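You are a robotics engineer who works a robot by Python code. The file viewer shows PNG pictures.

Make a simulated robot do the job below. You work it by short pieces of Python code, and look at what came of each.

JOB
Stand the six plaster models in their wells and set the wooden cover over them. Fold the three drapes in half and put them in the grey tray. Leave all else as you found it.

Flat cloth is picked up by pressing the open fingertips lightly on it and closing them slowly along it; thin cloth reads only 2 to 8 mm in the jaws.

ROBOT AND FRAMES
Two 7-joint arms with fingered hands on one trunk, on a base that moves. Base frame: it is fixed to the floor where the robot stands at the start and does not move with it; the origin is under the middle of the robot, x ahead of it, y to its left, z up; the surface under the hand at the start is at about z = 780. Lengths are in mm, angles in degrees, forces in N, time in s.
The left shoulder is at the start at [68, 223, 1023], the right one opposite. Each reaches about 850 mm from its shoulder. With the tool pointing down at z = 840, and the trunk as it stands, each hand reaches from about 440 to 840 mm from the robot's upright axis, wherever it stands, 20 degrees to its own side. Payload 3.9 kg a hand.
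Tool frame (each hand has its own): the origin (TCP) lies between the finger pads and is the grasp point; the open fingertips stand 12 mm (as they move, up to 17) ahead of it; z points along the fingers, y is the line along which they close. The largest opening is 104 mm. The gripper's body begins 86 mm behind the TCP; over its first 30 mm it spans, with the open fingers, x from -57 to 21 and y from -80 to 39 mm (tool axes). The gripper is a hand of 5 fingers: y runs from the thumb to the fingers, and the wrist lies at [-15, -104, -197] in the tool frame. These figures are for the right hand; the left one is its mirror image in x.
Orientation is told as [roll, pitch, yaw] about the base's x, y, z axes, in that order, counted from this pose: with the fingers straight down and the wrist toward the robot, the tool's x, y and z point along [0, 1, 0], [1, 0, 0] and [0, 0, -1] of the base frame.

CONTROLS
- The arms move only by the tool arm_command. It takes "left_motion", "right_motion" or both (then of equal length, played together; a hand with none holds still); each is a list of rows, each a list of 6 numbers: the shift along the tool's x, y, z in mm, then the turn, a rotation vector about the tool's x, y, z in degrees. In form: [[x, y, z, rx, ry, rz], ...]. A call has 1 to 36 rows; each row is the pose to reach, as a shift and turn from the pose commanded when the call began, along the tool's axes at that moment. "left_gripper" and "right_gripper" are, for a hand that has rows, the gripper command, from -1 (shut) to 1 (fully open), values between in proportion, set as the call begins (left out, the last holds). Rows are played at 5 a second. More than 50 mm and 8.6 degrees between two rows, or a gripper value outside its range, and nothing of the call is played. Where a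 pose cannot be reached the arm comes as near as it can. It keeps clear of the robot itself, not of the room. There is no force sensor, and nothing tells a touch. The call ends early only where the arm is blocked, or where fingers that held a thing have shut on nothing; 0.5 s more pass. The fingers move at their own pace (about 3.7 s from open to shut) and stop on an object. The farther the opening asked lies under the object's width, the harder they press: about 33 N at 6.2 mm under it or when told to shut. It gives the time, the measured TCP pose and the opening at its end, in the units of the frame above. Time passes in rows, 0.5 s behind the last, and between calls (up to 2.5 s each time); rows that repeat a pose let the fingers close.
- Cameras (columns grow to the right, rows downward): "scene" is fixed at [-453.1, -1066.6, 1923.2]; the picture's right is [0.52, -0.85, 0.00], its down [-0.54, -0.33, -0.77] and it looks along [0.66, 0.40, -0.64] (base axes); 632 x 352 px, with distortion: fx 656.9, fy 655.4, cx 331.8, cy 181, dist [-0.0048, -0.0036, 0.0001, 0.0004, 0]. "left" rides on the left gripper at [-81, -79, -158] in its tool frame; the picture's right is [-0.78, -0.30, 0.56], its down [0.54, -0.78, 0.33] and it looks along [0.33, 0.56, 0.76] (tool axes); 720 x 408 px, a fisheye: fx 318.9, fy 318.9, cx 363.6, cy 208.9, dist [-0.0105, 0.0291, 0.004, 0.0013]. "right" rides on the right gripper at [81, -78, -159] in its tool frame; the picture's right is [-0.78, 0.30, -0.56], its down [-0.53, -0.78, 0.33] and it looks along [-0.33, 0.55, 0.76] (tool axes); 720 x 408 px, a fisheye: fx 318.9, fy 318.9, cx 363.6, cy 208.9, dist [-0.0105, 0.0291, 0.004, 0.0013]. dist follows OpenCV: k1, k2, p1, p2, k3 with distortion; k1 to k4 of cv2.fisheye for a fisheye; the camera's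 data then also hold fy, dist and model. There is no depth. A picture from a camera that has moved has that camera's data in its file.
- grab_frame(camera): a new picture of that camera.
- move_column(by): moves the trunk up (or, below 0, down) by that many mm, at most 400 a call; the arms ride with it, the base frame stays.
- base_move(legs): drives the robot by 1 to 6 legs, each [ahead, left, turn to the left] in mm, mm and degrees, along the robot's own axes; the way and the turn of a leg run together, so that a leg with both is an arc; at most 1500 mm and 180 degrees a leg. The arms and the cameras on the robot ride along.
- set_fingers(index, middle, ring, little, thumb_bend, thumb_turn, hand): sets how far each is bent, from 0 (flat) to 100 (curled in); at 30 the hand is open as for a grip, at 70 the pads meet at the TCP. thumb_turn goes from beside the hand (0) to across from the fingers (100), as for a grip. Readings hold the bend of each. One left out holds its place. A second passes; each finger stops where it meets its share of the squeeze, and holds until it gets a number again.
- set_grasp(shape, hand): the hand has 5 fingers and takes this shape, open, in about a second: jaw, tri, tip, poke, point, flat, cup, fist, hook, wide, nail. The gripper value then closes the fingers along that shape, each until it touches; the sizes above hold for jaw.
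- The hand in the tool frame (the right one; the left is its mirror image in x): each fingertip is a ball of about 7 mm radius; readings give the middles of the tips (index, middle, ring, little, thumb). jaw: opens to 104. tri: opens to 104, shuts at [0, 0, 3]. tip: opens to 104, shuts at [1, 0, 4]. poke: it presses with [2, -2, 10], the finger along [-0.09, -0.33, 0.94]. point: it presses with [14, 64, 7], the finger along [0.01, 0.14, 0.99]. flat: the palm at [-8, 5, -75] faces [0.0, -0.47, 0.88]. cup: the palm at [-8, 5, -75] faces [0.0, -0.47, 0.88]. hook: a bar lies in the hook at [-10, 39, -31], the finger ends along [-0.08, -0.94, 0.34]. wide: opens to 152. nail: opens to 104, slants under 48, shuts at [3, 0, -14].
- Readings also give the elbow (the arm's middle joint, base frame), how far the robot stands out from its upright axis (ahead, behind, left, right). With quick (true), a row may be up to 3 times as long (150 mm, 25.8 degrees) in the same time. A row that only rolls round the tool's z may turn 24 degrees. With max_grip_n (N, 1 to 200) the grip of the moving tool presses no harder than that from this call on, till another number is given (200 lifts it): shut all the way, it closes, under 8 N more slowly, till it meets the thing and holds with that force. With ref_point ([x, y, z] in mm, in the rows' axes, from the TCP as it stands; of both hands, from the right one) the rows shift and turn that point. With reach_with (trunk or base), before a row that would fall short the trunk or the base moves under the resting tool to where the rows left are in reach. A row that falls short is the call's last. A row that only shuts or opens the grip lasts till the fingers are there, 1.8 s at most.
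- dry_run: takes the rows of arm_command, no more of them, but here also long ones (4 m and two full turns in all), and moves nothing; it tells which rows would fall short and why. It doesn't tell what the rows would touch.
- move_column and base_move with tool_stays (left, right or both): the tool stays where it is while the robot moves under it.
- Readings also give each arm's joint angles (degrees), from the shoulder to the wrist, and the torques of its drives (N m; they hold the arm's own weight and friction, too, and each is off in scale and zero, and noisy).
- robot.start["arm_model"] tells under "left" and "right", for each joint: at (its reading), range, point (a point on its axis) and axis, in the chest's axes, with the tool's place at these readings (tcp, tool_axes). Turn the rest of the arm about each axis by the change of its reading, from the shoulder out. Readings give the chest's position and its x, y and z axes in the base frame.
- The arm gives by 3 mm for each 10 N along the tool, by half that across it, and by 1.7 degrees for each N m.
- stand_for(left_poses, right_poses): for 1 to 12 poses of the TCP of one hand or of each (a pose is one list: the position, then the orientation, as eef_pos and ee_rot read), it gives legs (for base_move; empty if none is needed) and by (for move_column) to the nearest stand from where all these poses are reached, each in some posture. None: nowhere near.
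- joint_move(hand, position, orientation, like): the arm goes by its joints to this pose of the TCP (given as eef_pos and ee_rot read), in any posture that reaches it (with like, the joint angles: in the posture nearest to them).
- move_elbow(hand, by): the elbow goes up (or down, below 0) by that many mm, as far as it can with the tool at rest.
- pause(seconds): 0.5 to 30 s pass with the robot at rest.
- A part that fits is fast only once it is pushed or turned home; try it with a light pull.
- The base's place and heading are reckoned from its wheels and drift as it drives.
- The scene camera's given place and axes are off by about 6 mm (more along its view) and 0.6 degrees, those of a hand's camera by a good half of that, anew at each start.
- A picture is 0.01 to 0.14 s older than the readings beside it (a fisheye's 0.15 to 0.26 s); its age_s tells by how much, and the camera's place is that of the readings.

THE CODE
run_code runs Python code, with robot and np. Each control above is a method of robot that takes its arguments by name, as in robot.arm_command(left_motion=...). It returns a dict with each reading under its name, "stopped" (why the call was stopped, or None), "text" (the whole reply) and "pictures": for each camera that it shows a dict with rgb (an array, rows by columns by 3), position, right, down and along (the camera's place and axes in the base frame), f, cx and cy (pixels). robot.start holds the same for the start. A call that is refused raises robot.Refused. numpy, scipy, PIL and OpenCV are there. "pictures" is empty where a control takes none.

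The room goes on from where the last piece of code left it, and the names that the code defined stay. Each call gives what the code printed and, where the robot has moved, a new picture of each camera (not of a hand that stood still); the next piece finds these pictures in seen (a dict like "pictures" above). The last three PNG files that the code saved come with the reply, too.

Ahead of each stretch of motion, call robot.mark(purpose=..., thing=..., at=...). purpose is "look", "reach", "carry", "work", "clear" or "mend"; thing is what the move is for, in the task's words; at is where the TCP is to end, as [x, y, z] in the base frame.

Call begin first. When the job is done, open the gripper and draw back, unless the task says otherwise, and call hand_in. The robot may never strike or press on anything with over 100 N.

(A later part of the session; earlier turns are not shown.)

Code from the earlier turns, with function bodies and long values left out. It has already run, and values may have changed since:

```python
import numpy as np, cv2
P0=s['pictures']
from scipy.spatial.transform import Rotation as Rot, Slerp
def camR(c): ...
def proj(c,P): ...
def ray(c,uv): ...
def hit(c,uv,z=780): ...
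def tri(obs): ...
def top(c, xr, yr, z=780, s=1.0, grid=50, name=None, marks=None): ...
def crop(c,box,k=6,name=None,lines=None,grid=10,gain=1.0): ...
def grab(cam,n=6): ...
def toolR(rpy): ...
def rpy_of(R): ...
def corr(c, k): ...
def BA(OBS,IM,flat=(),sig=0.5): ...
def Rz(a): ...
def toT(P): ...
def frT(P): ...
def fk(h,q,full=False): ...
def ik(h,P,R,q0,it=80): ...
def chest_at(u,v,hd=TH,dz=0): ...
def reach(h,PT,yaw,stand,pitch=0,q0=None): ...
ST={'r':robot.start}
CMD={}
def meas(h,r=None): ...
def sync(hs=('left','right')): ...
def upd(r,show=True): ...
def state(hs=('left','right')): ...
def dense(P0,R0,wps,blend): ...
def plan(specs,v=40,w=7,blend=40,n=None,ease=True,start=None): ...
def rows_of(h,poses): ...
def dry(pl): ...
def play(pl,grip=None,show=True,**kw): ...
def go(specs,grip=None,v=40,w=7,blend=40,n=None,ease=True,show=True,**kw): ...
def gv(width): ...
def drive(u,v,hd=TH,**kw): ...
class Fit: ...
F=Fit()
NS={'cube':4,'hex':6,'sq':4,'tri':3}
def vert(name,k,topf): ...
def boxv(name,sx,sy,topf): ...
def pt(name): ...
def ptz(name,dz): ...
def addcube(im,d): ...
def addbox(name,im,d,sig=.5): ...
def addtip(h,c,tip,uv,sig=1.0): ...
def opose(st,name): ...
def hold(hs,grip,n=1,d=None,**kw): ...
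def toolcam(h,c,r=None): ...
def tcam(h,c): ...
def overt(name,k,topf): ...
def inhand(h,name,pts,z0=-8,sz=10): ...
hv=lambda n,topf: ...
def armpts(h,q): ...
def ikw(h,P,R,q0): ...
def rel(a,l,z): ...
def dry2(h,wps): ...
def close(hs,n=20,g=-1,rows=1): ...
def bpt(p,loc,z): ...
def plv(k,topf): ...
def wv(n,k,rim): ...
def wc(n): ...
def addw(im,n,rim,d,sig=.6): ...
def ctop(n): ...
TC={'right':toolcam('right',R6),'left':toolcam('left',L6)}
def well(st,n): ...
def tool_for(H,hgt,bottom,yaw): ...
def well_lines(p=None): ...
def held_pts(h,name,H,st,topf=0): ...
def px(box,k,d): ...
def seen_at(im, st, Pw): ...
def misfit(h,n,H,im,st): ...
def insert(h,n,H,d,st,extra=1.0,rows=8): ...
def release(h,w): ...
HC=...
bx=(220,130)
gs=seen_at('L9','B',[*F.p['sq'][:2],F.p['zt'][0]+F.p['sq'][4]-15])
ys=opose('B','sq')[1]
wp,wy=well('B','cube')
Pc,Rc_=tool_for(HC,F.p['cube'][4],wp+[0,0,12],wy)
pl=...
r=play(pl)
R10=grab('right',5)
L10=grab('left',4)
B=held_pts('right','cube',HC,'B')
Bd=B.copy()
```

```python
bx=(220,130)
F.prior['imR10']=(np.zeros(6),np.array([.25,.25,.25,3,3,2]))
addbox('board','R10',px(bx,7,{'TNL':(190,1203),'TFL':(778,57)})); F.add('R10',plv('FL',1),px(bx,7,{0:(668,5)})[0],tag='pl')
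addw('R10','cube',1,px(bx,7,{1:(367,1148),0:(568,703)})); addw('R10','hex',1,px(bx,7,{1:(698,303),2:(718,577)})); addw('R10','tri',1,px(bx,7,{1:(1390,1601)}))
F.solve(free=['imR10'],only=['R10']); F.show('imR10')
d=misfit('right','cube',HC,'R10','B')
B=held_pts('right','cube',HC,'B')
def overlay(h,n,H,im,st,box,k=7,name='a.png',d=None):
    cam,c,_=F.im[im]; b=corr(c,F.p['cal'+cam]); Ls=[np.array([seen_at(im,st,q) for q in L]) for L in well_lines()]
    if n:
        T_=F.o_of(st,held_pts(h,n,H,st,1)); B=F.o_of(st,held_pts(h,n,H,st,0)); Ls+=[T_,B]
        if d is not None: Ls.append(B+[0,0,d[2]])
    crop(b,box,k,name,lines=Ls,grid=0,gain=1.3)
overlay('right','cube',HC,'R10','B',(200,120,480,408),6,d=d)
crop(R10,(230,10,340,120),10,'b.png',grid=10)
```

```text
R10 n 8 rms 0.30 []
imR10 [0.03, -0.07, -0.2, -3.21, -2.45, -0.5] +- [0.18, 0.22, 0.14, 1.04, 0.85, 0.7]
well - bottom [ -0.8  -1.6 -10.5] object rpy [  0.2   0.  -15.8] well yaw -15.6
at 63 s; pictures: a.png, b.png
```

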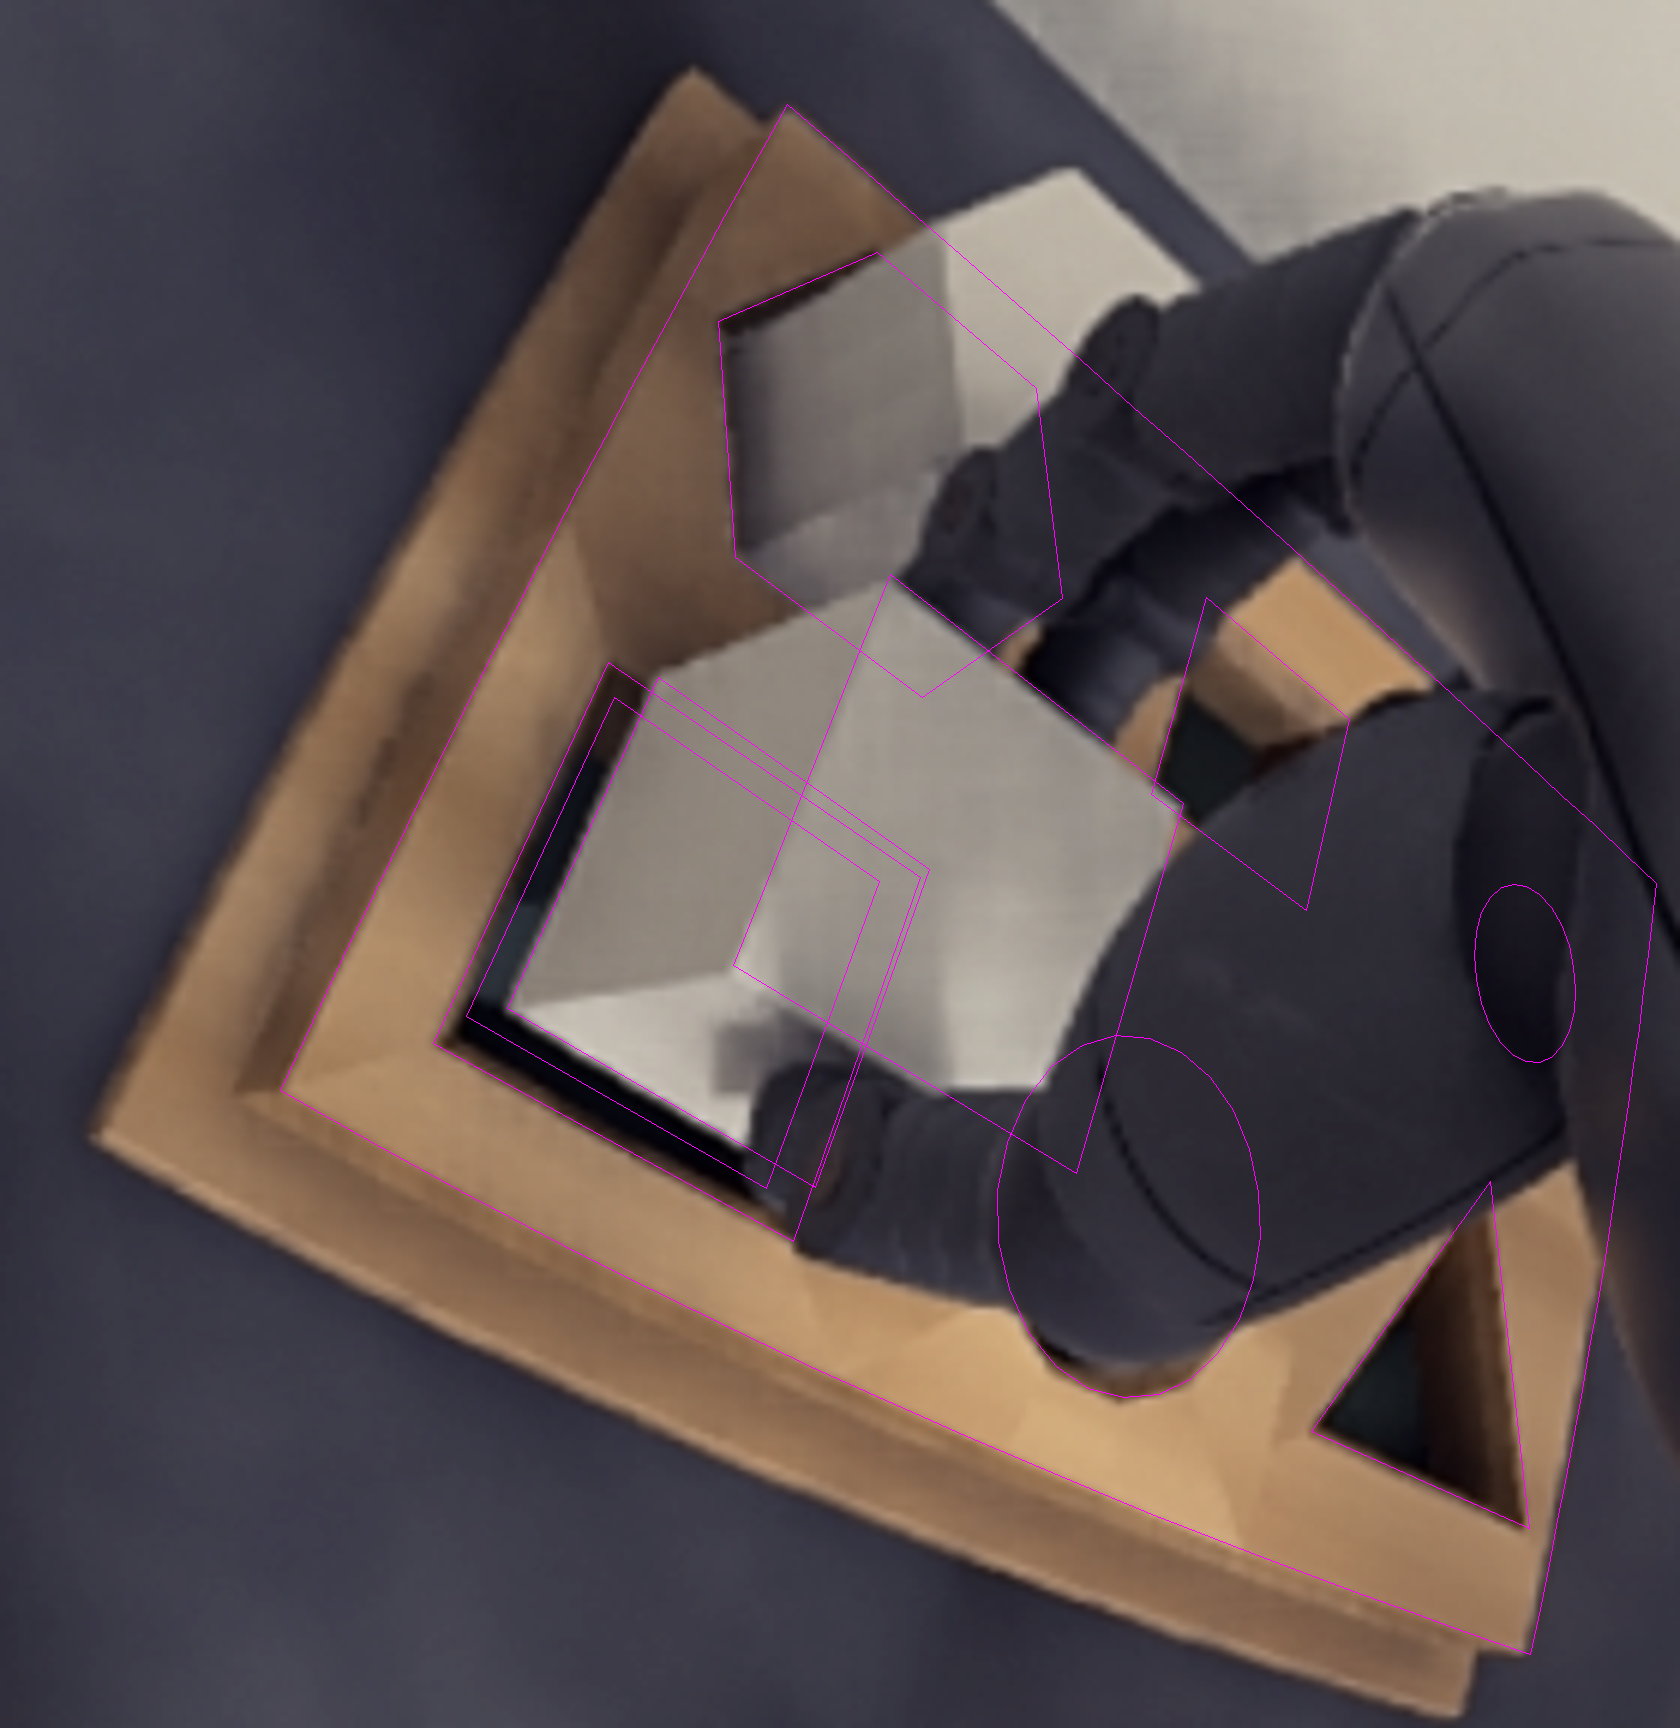

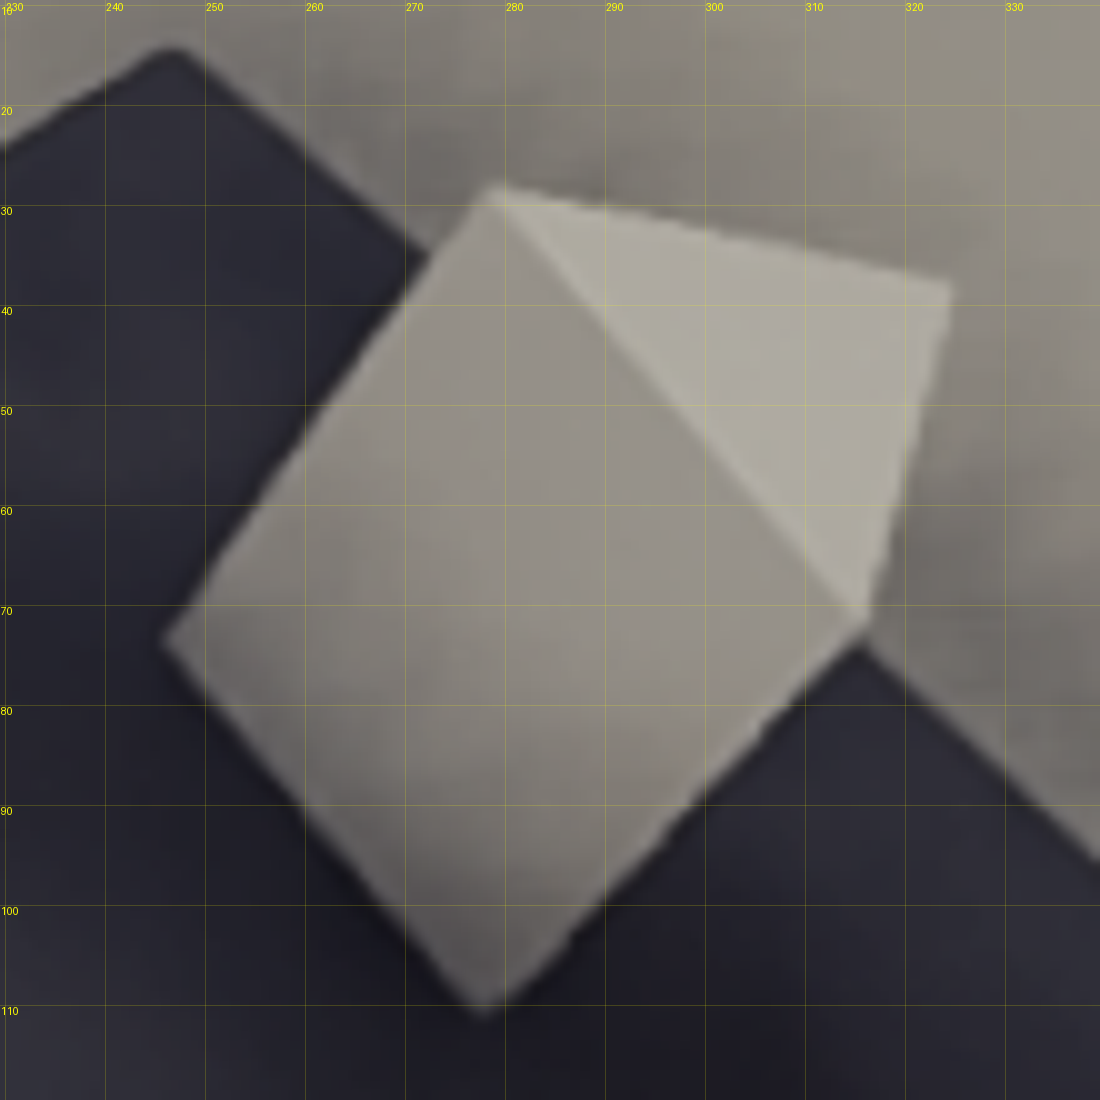

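```python
r=insert('right','cube',HC,d,'B',extra=0.8)
R11=grab('right',3); F.add_im('R11','right',R11,'B'); F.p['imR11']=F.p['imR10'].copy()
overlay('right','cube',HC,'R11','B',(220,120,480,380),5)
```

```text
right [918.6, 303.9, 826.0] [-6.8, -1.7, -15.1] w 37.2 q [101.7, -13.8, -90.7, 55.7, 52.0, -80.9, 69.1]
t 65.5 base [281.9, 338.7, -16.5] chest [313.9, 333.7, 1032.4]
right err [ 0.  -1.9 -0.5] rows 8
at 66 s; pictures: scene, right, a.png
```

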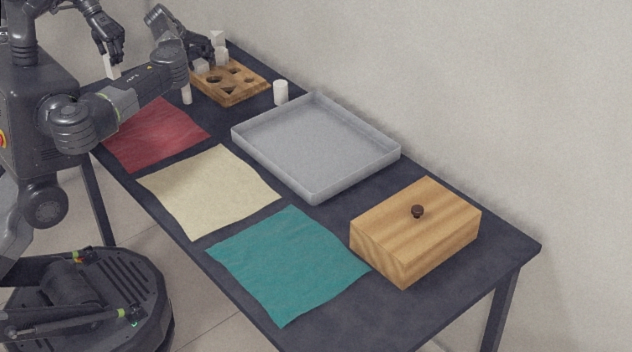

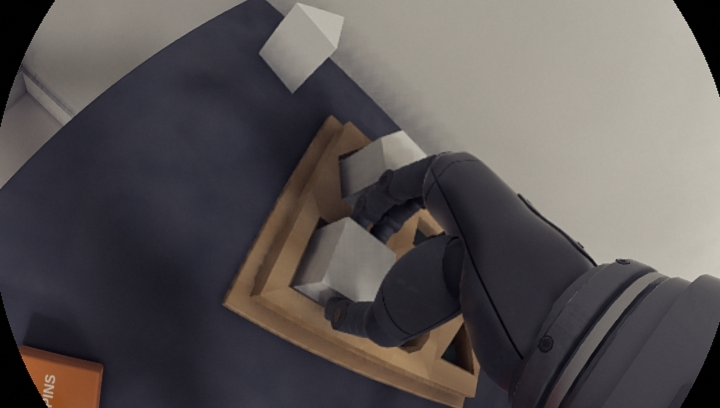

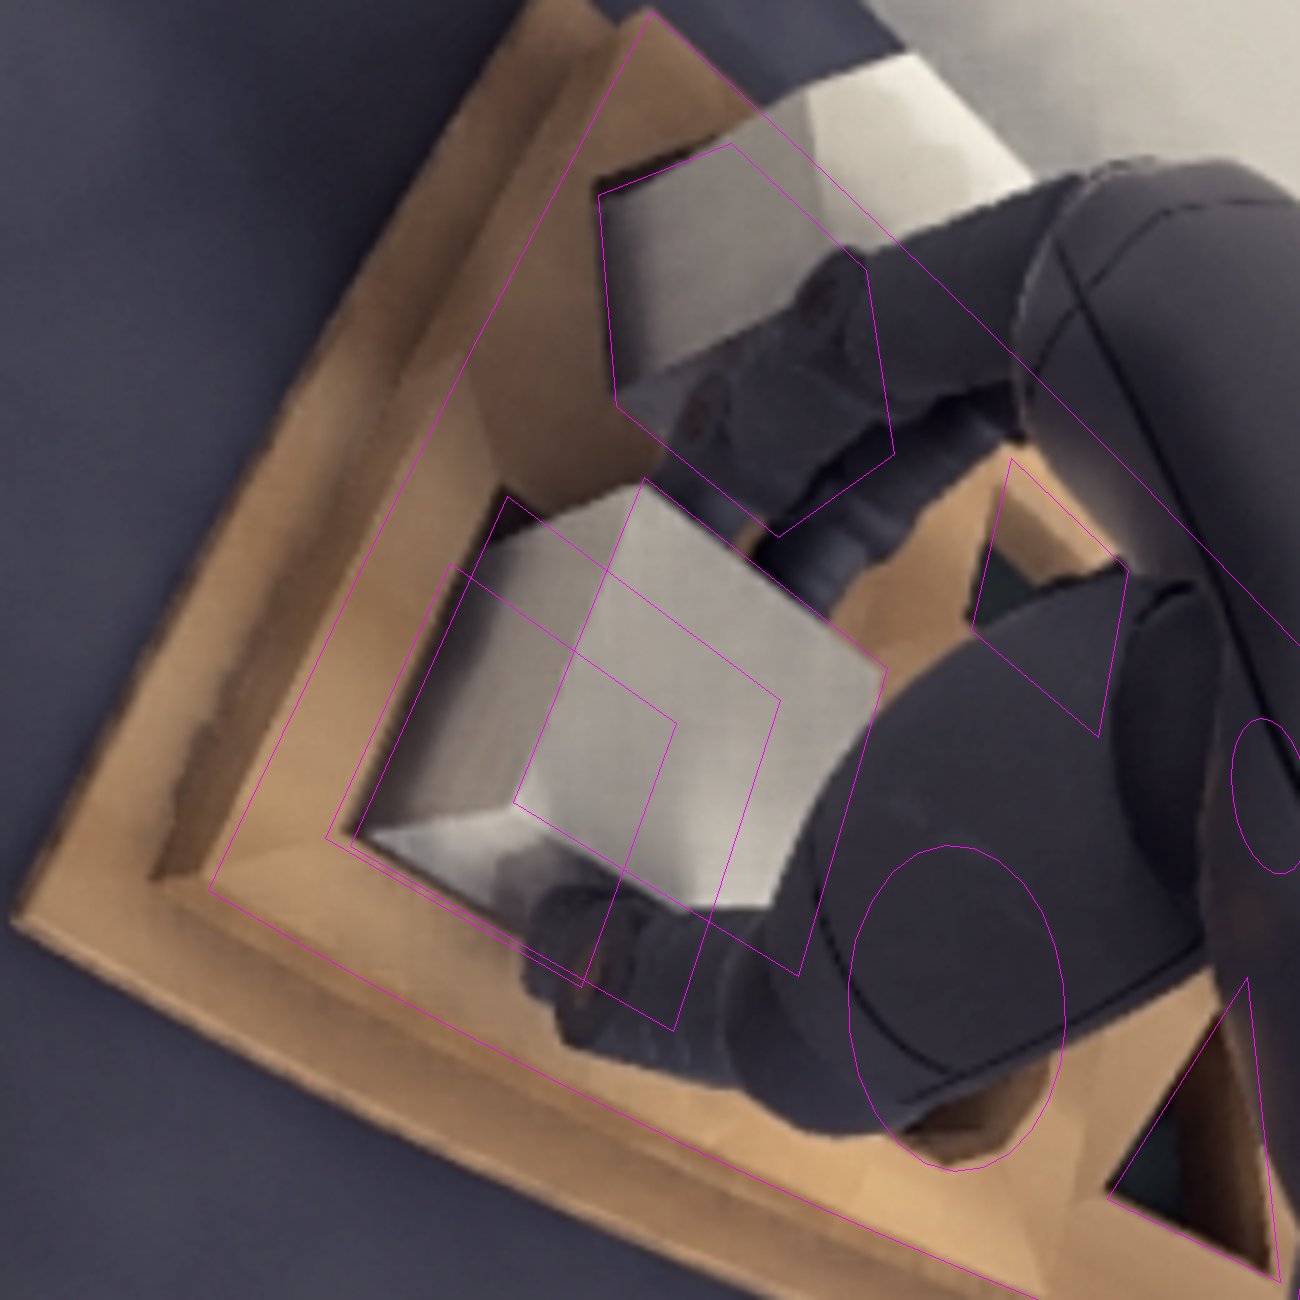

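```python
robot.mark(purpose='clear',thing='plaster cube',at=(CMD['right'][0]+[0,0,80]).round().tolist())
r=release('right',53); print(r['right_fingertips'])
TC['left']=toolcam('left',grab('left',1))
HS=inhand('left','sq',[(k,t,uv) for (k,t),uv in px((310,210),8,{(3,1):(468,152),(0,1):(158,363),(2,1):(613,524),(3,0):(914,376),(2,0):(1042,648),(1,0):(775,806)}).items()],z0=-15,sz=2)
wp=seen_at('L7','B',wc('sq')(F.p)); wy=well('B','sq')[1]
Ps,Rs=tool_for(HS,F.p['sq'][4],wp+[0,0,12],wy); print(Ps,rpy_of(Rs))
pcy=F.o_of('B',ctop('cyl')(F.p)); print(pcy)
a=plan({'right':[(CMD['right'][0]+[0,0,110],None),(pcy+[0,30,95],[0,0,-17]),(pcy+[0,0,50],[0,0,-17])]},v=40,blend=55)['right']
b=plan({'left':[(CMD['left'][0]+[120,-20,25],[0,0,-60]),(Ps+[-20,10,75],Rs),(Ps,Rs)]},v=30,w=6,blend=50,n=21)['left']
pl={'right':a+[a[-1]]*(len(b)-len(a)),'left':b}
print(len(a),len(b),dry(pl))
```

```text
right [918.3, 303.4, 826.0] [-6.8, -1.9, -15.0] w 55.5 q [101.7, -13.6, -90.8, 56.0, 51.8, -80.9, 69.3]
t 67.1 base [281.8, 338.7, -16.5] chest [313.7, 333.6, 1032.4]
[[7.5, 33.8, 4.5], [-7.6, 37.0, 2.9], [-25.0, -6.8, -56.5], [-37.0, -9.2, -64.7], [0.0, -34.9, 2.7]]
sq top centre in tool [  0.3  -2.  -14.4] rot (about fwd,left,up) [-1.3  0.6  1.1] sd [0.4 0.4 0.7 0.2 0.2 0.3] bottom [-1.4 -2.9 60.5] res [-0.1 -0.1  0.1  0.3  0.  -0.2  0.1 -0.3  0.3  0.5 -0.4 -0.3]
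[976.  206.5 878.8] [  1.3  -0.6 -16.8]
[935.2  -8.7 848.5]
13 21 every row is in reach
left fingertips at the last pose, as now bent (base frame): [[989.0, 190.0, 876.0], [993.0, 206.0, 877.0], [977.0, 227.0, 945.0], [978.0, 239.0, 950.0], [954.0, 210.0, 876.0]]
right fingertips at the last pose, as now bent (base frame): [[969.0, -13.0, 894.0], [967.0, -29.0, 894.0], [920.0, -33.0, 955.0], [916.0, -44.0, 962.0], [901.0, 0.0, 895.0]]
at 67 s; pictures: scene, right
```

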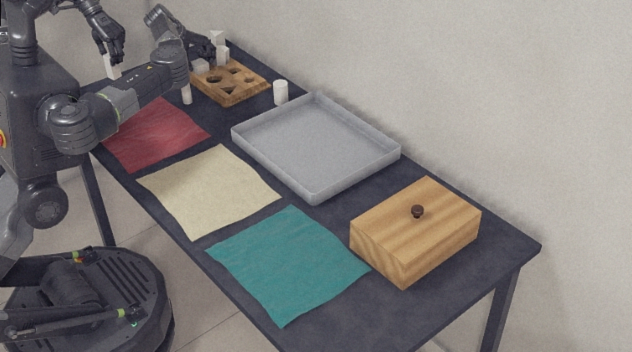

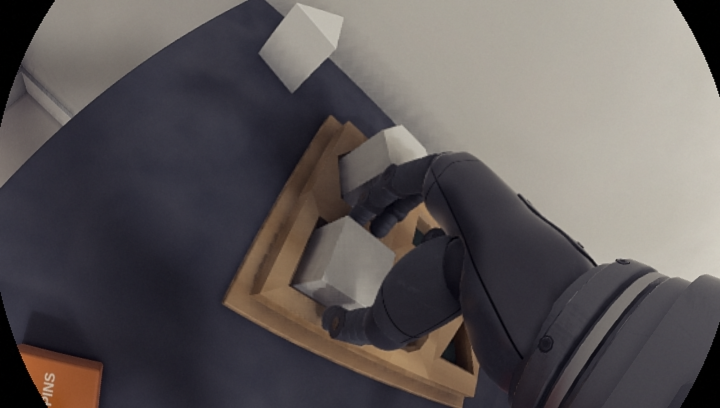

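```python
a=plan({'right':[(CMD['right'][0]+[0,0,110],None),(pcy+[0,30,95],[0,0,18]),(pcy+[0,0,50],[0,0,23])]},v=38,blend=55)['right']
pl={'right':a+[a[-1]]*(len(b)-len(a)),'left':b}
t=dry(pl); print(len(a),t)
if t.startswith('every'):
    robot.mark(purpose='carry',thing='square prism into its well (right hand goes on to the thick cylinder)',at=(Ps-[0,0,30]).round().tolist())
    r=play(pl)
    L12=grab('left',5); R12=grab('right',4); F.add_im('L12','left',L12,'B',(.2,.2,.2,2,2,1.5)); F.add_im('R12','right',R12,'B',(.2,.2,.2,2,2,1.5))
    overlay('left','sq',HS,'L12','B',(290,150,570,408),6,d=[0,0,-12])
    crop(F.cam('R12'),(60,100,400,408),5,'b.png',lines=well_lines()+[[ctop('cyl')(F.p)+22.5*np.array([np.cos(t),np.sin(t),0]) for t in np.linspace(0,6.3,30)]],grid=10,gain=1.2)
```

```text
14 every row is in reach
left fingertips at the last pose, as now bent (base frame): [[989.0, 190.0, 876.0], [993.0, 206.0, 877.0], [977.0, 227.0, 945.0], [978.0, 239.0, 950.0], [954.0, 210.0, 876.0]]
right fingertips at the last pose, as now bent (base frame): [[962.0, 10.0, 894.0], [971.0, -4.0, 894.0], [937.0, -36.0, 955.0], [941.0, -48.0, 962.0], [902.0, -24.0, 895.0]]
right [934.4, -11.2, 897.1] [0.2, 0.0, 22.8] w 53.6 q [100.2, 23.5, -68.7, 51.1, 84.6, -69.0, -14.5]
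left [974.4, 202.0, 878.9] [1.5, -0.7, -17.0] w 22.4 q [107.3, 17.0, -89.5, 68.0, 63.1, -71.6, 54.4]
t 72.5 base [281.9, 338.7, -16.5] chest [315.1, 330.2, 1031.6]
right err [-0.8 -2.5 -1.4] rows 21
left err [-1.6 -4.5  0.1] rows 21
at 73 s; pictures: scene, right, left, a.png, b.png
```

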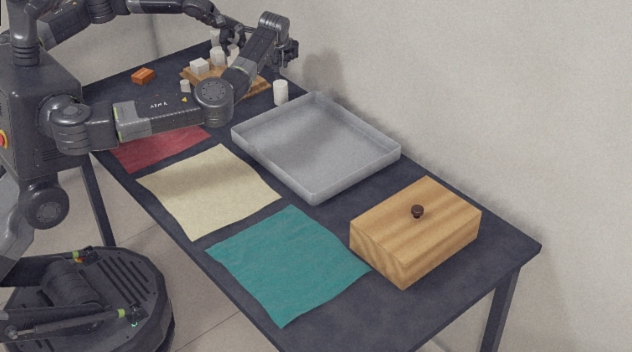

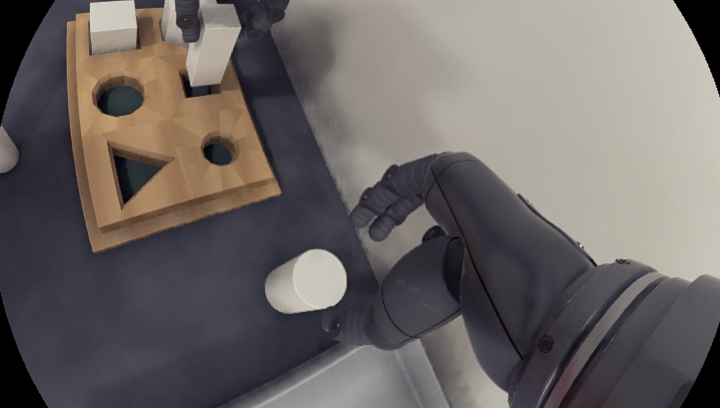

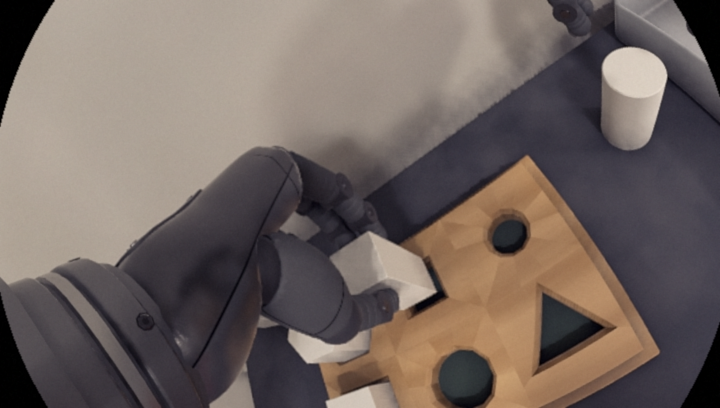

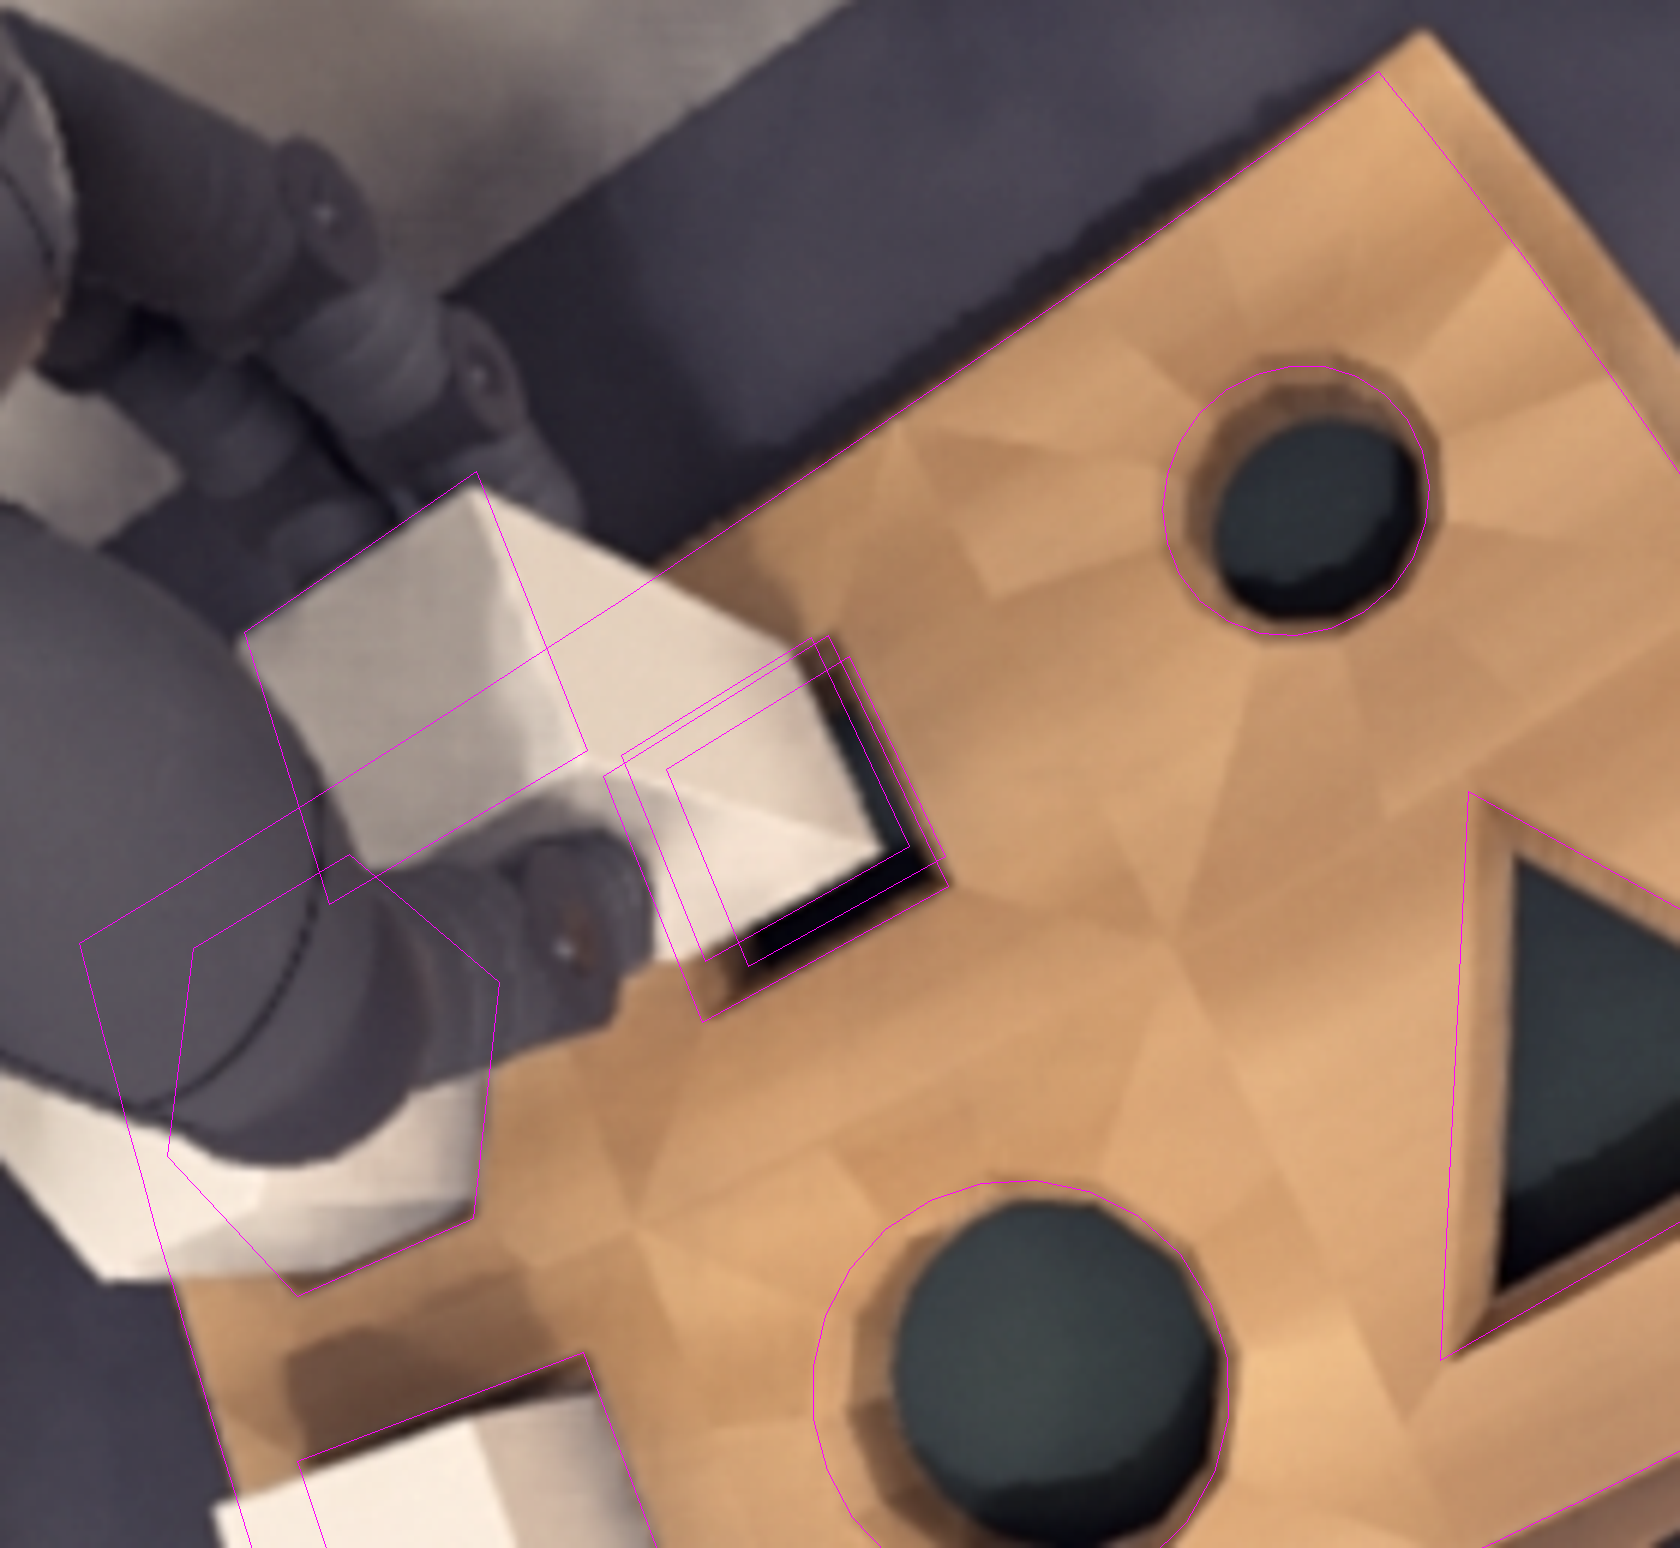

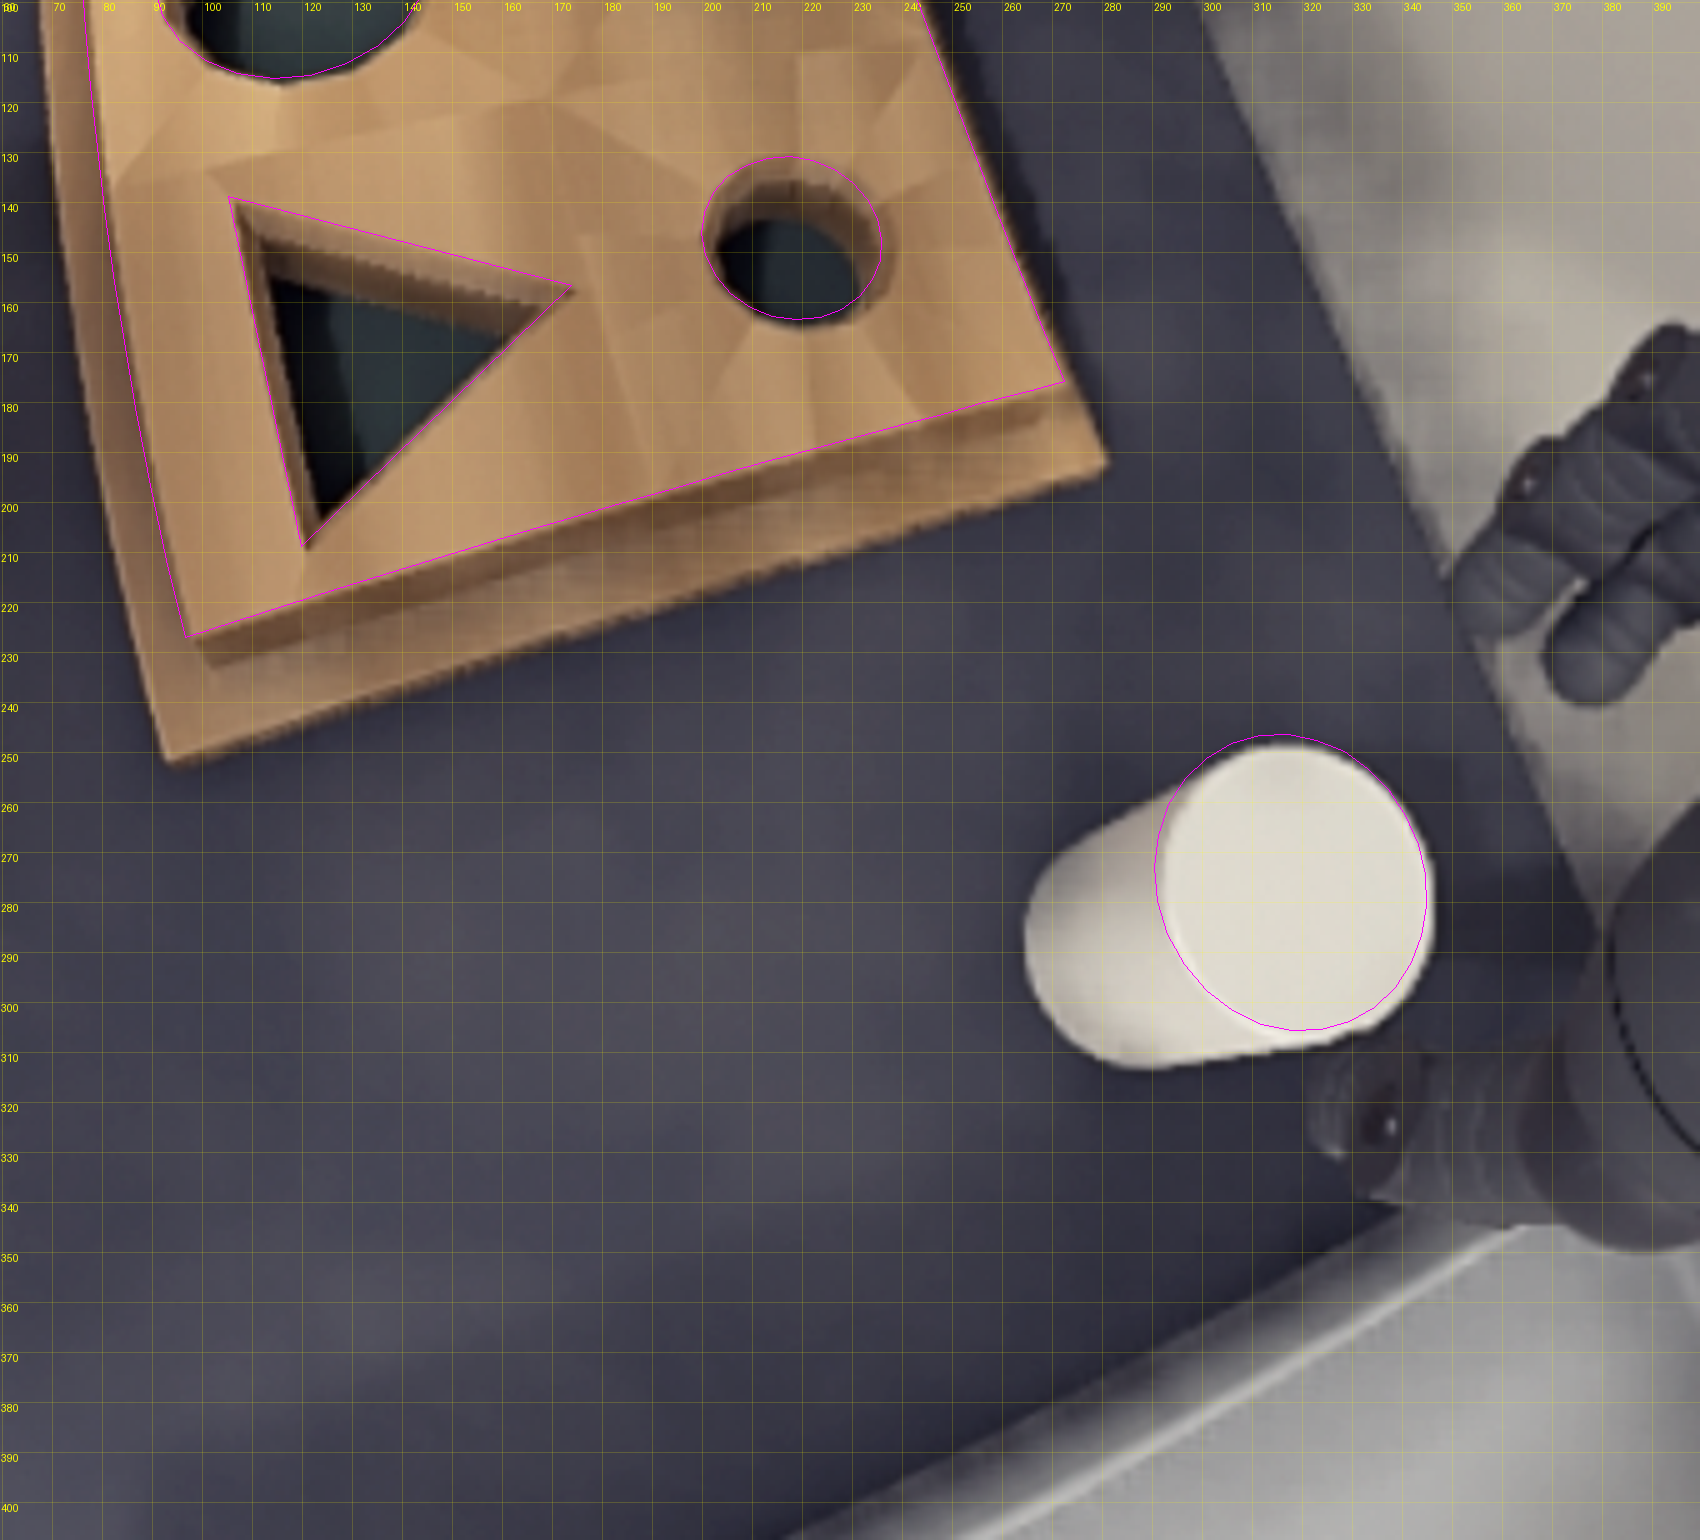

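```python
def orth(R): U,_,V=np.linalg.svd(R); return U@V
TCN={}
for h in ('left','right'):
    L=[]
    for rr in (robot.start,r):
        c=rr['pictures'][h]; P,R=meas(h,rr); L.append((R.T@(c['position']-P),orth(camR(c)@R))); print(h,L[-1][0],np.round(L[-1][1],3).tolist())
    TCN[h]=(np.mean([l[0] for l in L],0),orth(np.mean([l[1] for l in L],0)))
def pose_from(h,c):
    R=orth(camR(c)).T@TCN[h][1]; return c['position']-R@TCN[h][0],R
def mkTC():
    for h in ('left','right'):
        o=dict(P0[h]); o['position']=TCN[h][0]; o['right'],o['down'],o['along']=TCN[h][1]; TC[h]=corr(o,F.p['cal'+h])
mkTC()
def look(h,name,st,n=4,sig=(.2,.2,.2,2,2,1.5)):
    c=grab(h,n); P,R=pose_from(h,c); ST['r'][h+'_eef_pos']=np.round(P,2).tolist(); ST['r'][h+'_ee_rot']=np.round(rpy_of(R),2).tolist()
    F.add_im(name,h,c,st,sig); return c
for h,c in (('left',L12),('right',R12)):
    P,R=pose_from(h,c); print(h,P,rpy_of(R),ST['r'][h+'_eef_pos']); ST['r'][h+'_eef_pos']=P.tolist(); ST['r'][h+'_ee_rot']=rpy_of(R).tolist()
bx=(290,150)
addw('L12','sq',1,px(bx,6,{3:(835,632),2:(957,886),1:(706,1024)})); addw('L12','tri',1,px(bx,6,{0:(1473,785),1:(1446,1366)})); addw('L12','hex',1,px(bx,6,{3:(480,1217),2:(300,1297)})); addw('L12','cube',1,px(bx,6,{3:(588,1351),0:(299,1462)}))
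F.add('L12',wc('scyl'),px(bx,6,{0:(1308,497)})[0],tag='wscyl'); F.add('L12',plv('FR',1),px(bx,6,{0:(1424,27)})[0],tag='pl')
bx=(60,100)
addw('R12','tri',1,px(bx,5,{1:(234,200),0:(578,289),2:(305,553)})); addbox('board','R12',px(bx,5,{'TNR':(192,641)})); F.add('R12',plv('FR',1),px(bx,5,{0:(1110,460)})[0],tag='pl'); F.add('R12',plv('NR',1),px(bx,5,{0:(167,763)})[0],tag='pl')
F.add('R12',wc('scyl'),px(bx,5,{0:(800,242)})[0],tag='wscyl'); F.add('R12',ctop('cyl'),px(bx,5,{0:(1299,892)})[0],tag='cyl')
F.solve(free=['imL12','imR12','cyl'],only=['L12','R12','R6','L6','S0']); F.show('imL12','imR12','cyl')
HS=inhand('left','sq',[(k,t,uv) for (k,t),uv in px((290,150),6,{(3,1):(472,484),(0,1):(235,645),(2,1):(583,763),(3,0):(790,652),(2,0):(884,852)}).items()],z0=-14.5,sz=1)
d=misfit('left','sq',HS,'L12','B')
overlay('left','sq',HS,'L12','B',(310,200,480,340),9,d=d)
```

```text
left [ -80.8  -78.4 -159.2] [[-0.775, -0.297, 0.557], [0.536, -0.777, 0.331], [0.335, 0.555, 0.761]]
Traceback (most recent call last):
  File "code43", line 7, in <module>
    c=rr['pictures'][h]; P,R=meas(h,rr); L.append((R.T@(c['position']-P),orth(camR(c)@R))); print(h,L[-1][0],np.round(L[-1][1],3).tolist())
      ~~~~~~~~~~~~~~^^^
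KeyError: 'left'
at 73 s; pictures: none, as the robot has not moved
```

```python
TCN={}
for h in ('left','right'):
    c=robot.start['pictures'][h]; P,R=meas(h,robot.start); TCN[h]=(R.T@(c['position']-P),orth(camR(c)@R)); print(h,TCN[h][0])
def pose_from(h,c):
    R=orth(camR(c)).T@TCN[h][1]; return c['position']-R@TCN[h][0],R
def mkTC():
    for h in ('left','right'):
        o=dict(P0[h]); o['position']=TCN[h][0]; o['right'],o['down'],o['along']=TCN[h][1]; TC[h]=corr(o,F.p['cal'+h])
mkTC()
def look(h,name,st,n=4,sig=(.2,.2,.2,2,2,1.5)):
    c=grab(h,n); P,R=pose_from(h,c); ST['r'][h+'_eef_pos']=np.round(P,2).tolist(); ST['r'][h+'_ee_rot']=np.round(rpy_of(R),2).tolist()
    F.add_im(name,h,c,st,sig); return c
for h,c in (('left',L12),('right',R12)):
    P,R=pose_from(h,c); print(h,P,rpy_of(R),ST['r'][h+'_eef_pos']); ST['r'][h+'_eef_pos']=P.tolist(); ST['r'][h+'_ee_rot']=rpy_of(R).tolist()
bx=(290,150)
addw('L12','sq',1,px(bx,6,{3:(835,632),2:(957,886),1:(706,1024)})); addw('L12','tri',1,px(bx,6,{0:(1473,785),1:(1446,1366)})); addw('L12','hex',1,px(bx,6,{3:(480,1217),2:(300,1297)})); addw('L12','cube',1,px(bx,6,{3:(588,1351),0:(299,1462)}))
F.add('L12',wc('scyl'),px(bx,6,{0:(1308,497)})[0],tag='wscyl'); F.add('L12',plv('FR',1),px(bx,6,{0:(1424,27)})[0],tag='pl')
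bx=(60,100)
addw('R12','tri',1,px(bx,5,{1:(234,200),0:(578,289),2:(305,553)})); addbox('board','R12',px(bx,5,{'TNR':(192,641)})); F.add('R12',plv('FR',1),px(bx,5,{0:(1110,460)})[0],tag='pl'); F.add('R12',plv('NR',1),px(bx,5,{0:(167,763)})[0],tag='pl')
F.add('R12',wc('scyl'),px(bx,5,{0:(800,242)})[0],tag='wscyl'); F.add('R12',ctop('cyl'),px(bx,5,{0:(1299,892)})[0],tag='cyl')
F.solve(free=['imL12','imR12','cyl'],only=['L12','R12','R6','L6','S0']); F.show('imL12','imR12','cyl')
HS=inhand('left','sq',[(k,t,uv) for (k,t),uv in px((290,150),6,{(3,1):(472,484),(0,1):(235,645),(2,1):(583,763),(3,0):(790,652),(2,0):(884,852)}).items()],z0=-14.5,sz=1)
d=misfit('left','sq',HS,'L12','B')
overlay('left','sq',HS,'L12','B',(310,200,480,340),9,d=d)
```

```text
left [ -80.8  -78.4 -159.2]
right [  81.6  -78.5 -158. ]
left [974.3 202.  878.9] [  1.4  -0.7 -17. ] [974.4, 202.0, 878.9]
right [934.3 -11.  897.1] [ 0.2 -0.1 22.8] [934.4, -11.2, 897.1]
S0 n 35 rms 0.23 []
L6 n 30 rms 0.59 [('boardTFR', [-0.4, 1.9]), ('whex4f', [1.6, 1.8]), ('wtri0f', [-1.3, 0.1])]
R6 n 33 rms 0.40 []
L12 n 11 rms 0.43 [('wscyl', [-1.1, -0.0])]
R12 n 8 rms 0.34 []
imL12 [0.01, 0.05, 0.1, -0.49, 0.35, 0.64] +- [0.16, 0.18, 0.11, 0.81, 0.74, 0.54]
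imR12 [0.03, 0.06, 0.08, -0.47, -1.05, -0.59] +- [0.17, 0.18, 0.16, 0.9, 0.91, 0.73]
cyl [932.71, -12.66, 45.0, 68.47] +- [0.86, 0.56, 1.0, 1.25]
sq top centre in tool [  1.8  -2.3 -13.7] rot (about fwd,left,up) [ 0.5 -0.2  1.4] sd [0.3 0.4 0.6 0.2 0.2 0.4] bottom [ 2.5 -2.  61.2] res [-0.3  0.2  0.1 -0.2  0.2 -0.  -0.3 -0.6  0.4  0.7]
well - bottom [ -0.6   1.  -11.5] object rpy [  1.9  -0.9 -15.6] well yaw -15.6
at 73 s; pictures: a.png
```

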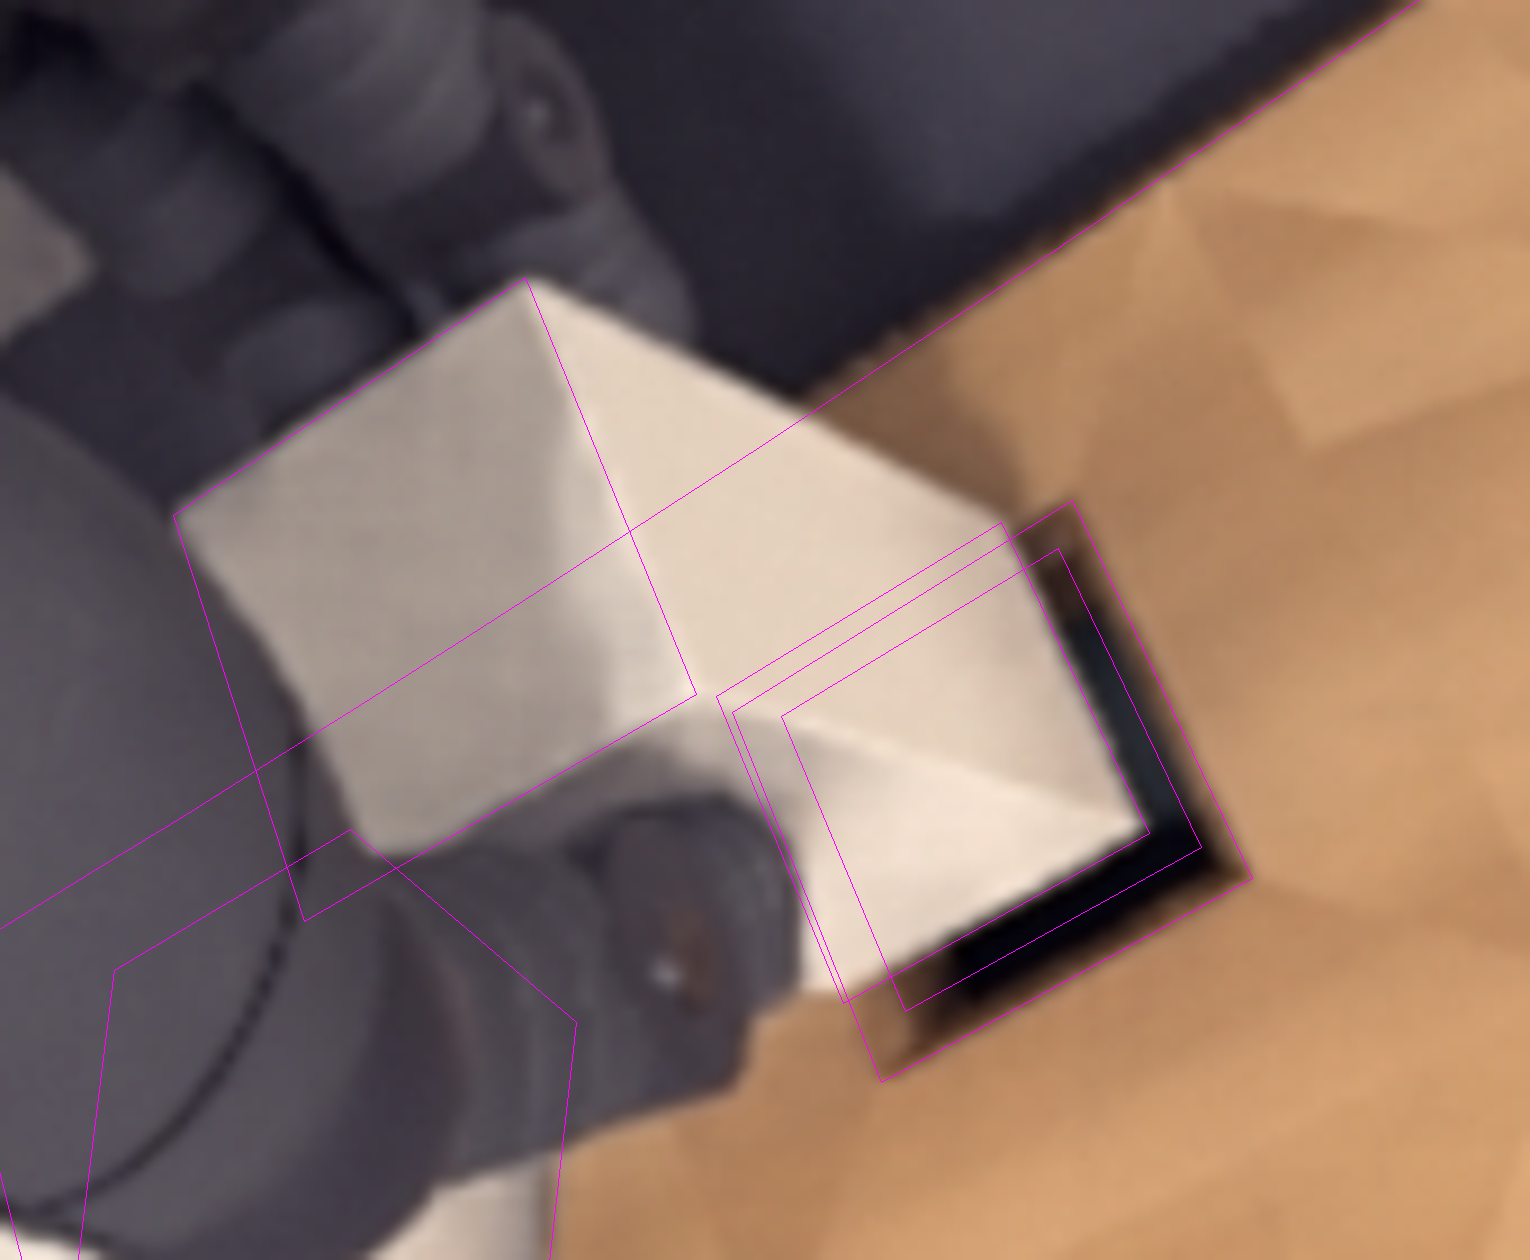

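```python
def insert_plan(h,n,H,d,st,extra=1.0,rows=8):
    sync([h]); P,R=meas(h); hg=F.p[n][4] if n in NS else F.p[n][3]
    b=P+R@(H[1]+H[0]@[0,0,-hg]); yaw=well(st,n)[1]
    if n not in NS: yaw=Rot.from_matrix(R@H[0]).as_euler('xyz',degrees=True)[2]
    Pn,Rn=tool_for(H,hg,b+d,yaw); depth=F.p['board'][5]-9.0
    return [(Pn+[0,0,max(2,-d[2]*.55)],Rn),(Pn+[0,0,2],Rn)]+[(Pn+[0,0,2-(depth+extra+2)*t],Rn) for t in np.linspace(0,1,rows-1)[1:]]
sync()
gcy=seen_at('R12','B',ctop('cyl')(F.p))-[0,0,15]; print(gcy)
pl=plan({'right':[(gcy+[0,0,42],[0,0,23]),(gcy,None)]},v=14,blend=10,n=8); pl['left']=insert_plan('left','sq',HS,d,'B',rows=len(pl['right']))
r=play(pl,{'right':gv(66)})
L13=look('left','L13','B',3); F.p['imL13']=F.p['imL12'].copy(); R13=look('right','R13','B',3)
overlay('left','sq',HS,'L13','B',(310,200,480,340),7)
crop(R13,(260,170,440,360),6,'b.png',grid=10,gain=1.2)
```

```text
[934.9 -10.2 832.8]
right [935.1, -10.0, 833.4] [-0.2, -0.1, 22.8] w 66.1 q [94.4, 24.6, -70.9, 53.4, 83.4, -62.5, -14.5]
left [976.1, 206.1, 849.5] [-0.3, 0.3, -17.0] w 22.4 q [104.0, 18.2, -89.2, 68.2, 62.3, -68.9, 54.9]
t 75.2 base [281.9, 338.7, -16.5] chest [315.1, 330.3, 1031.8]
right err [0.2 0.2 0.6] rows 8
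left err [0.9 1.5 0.2] rows 8
at 75 s; pictures: scene, right, left, a.png, b.png
```

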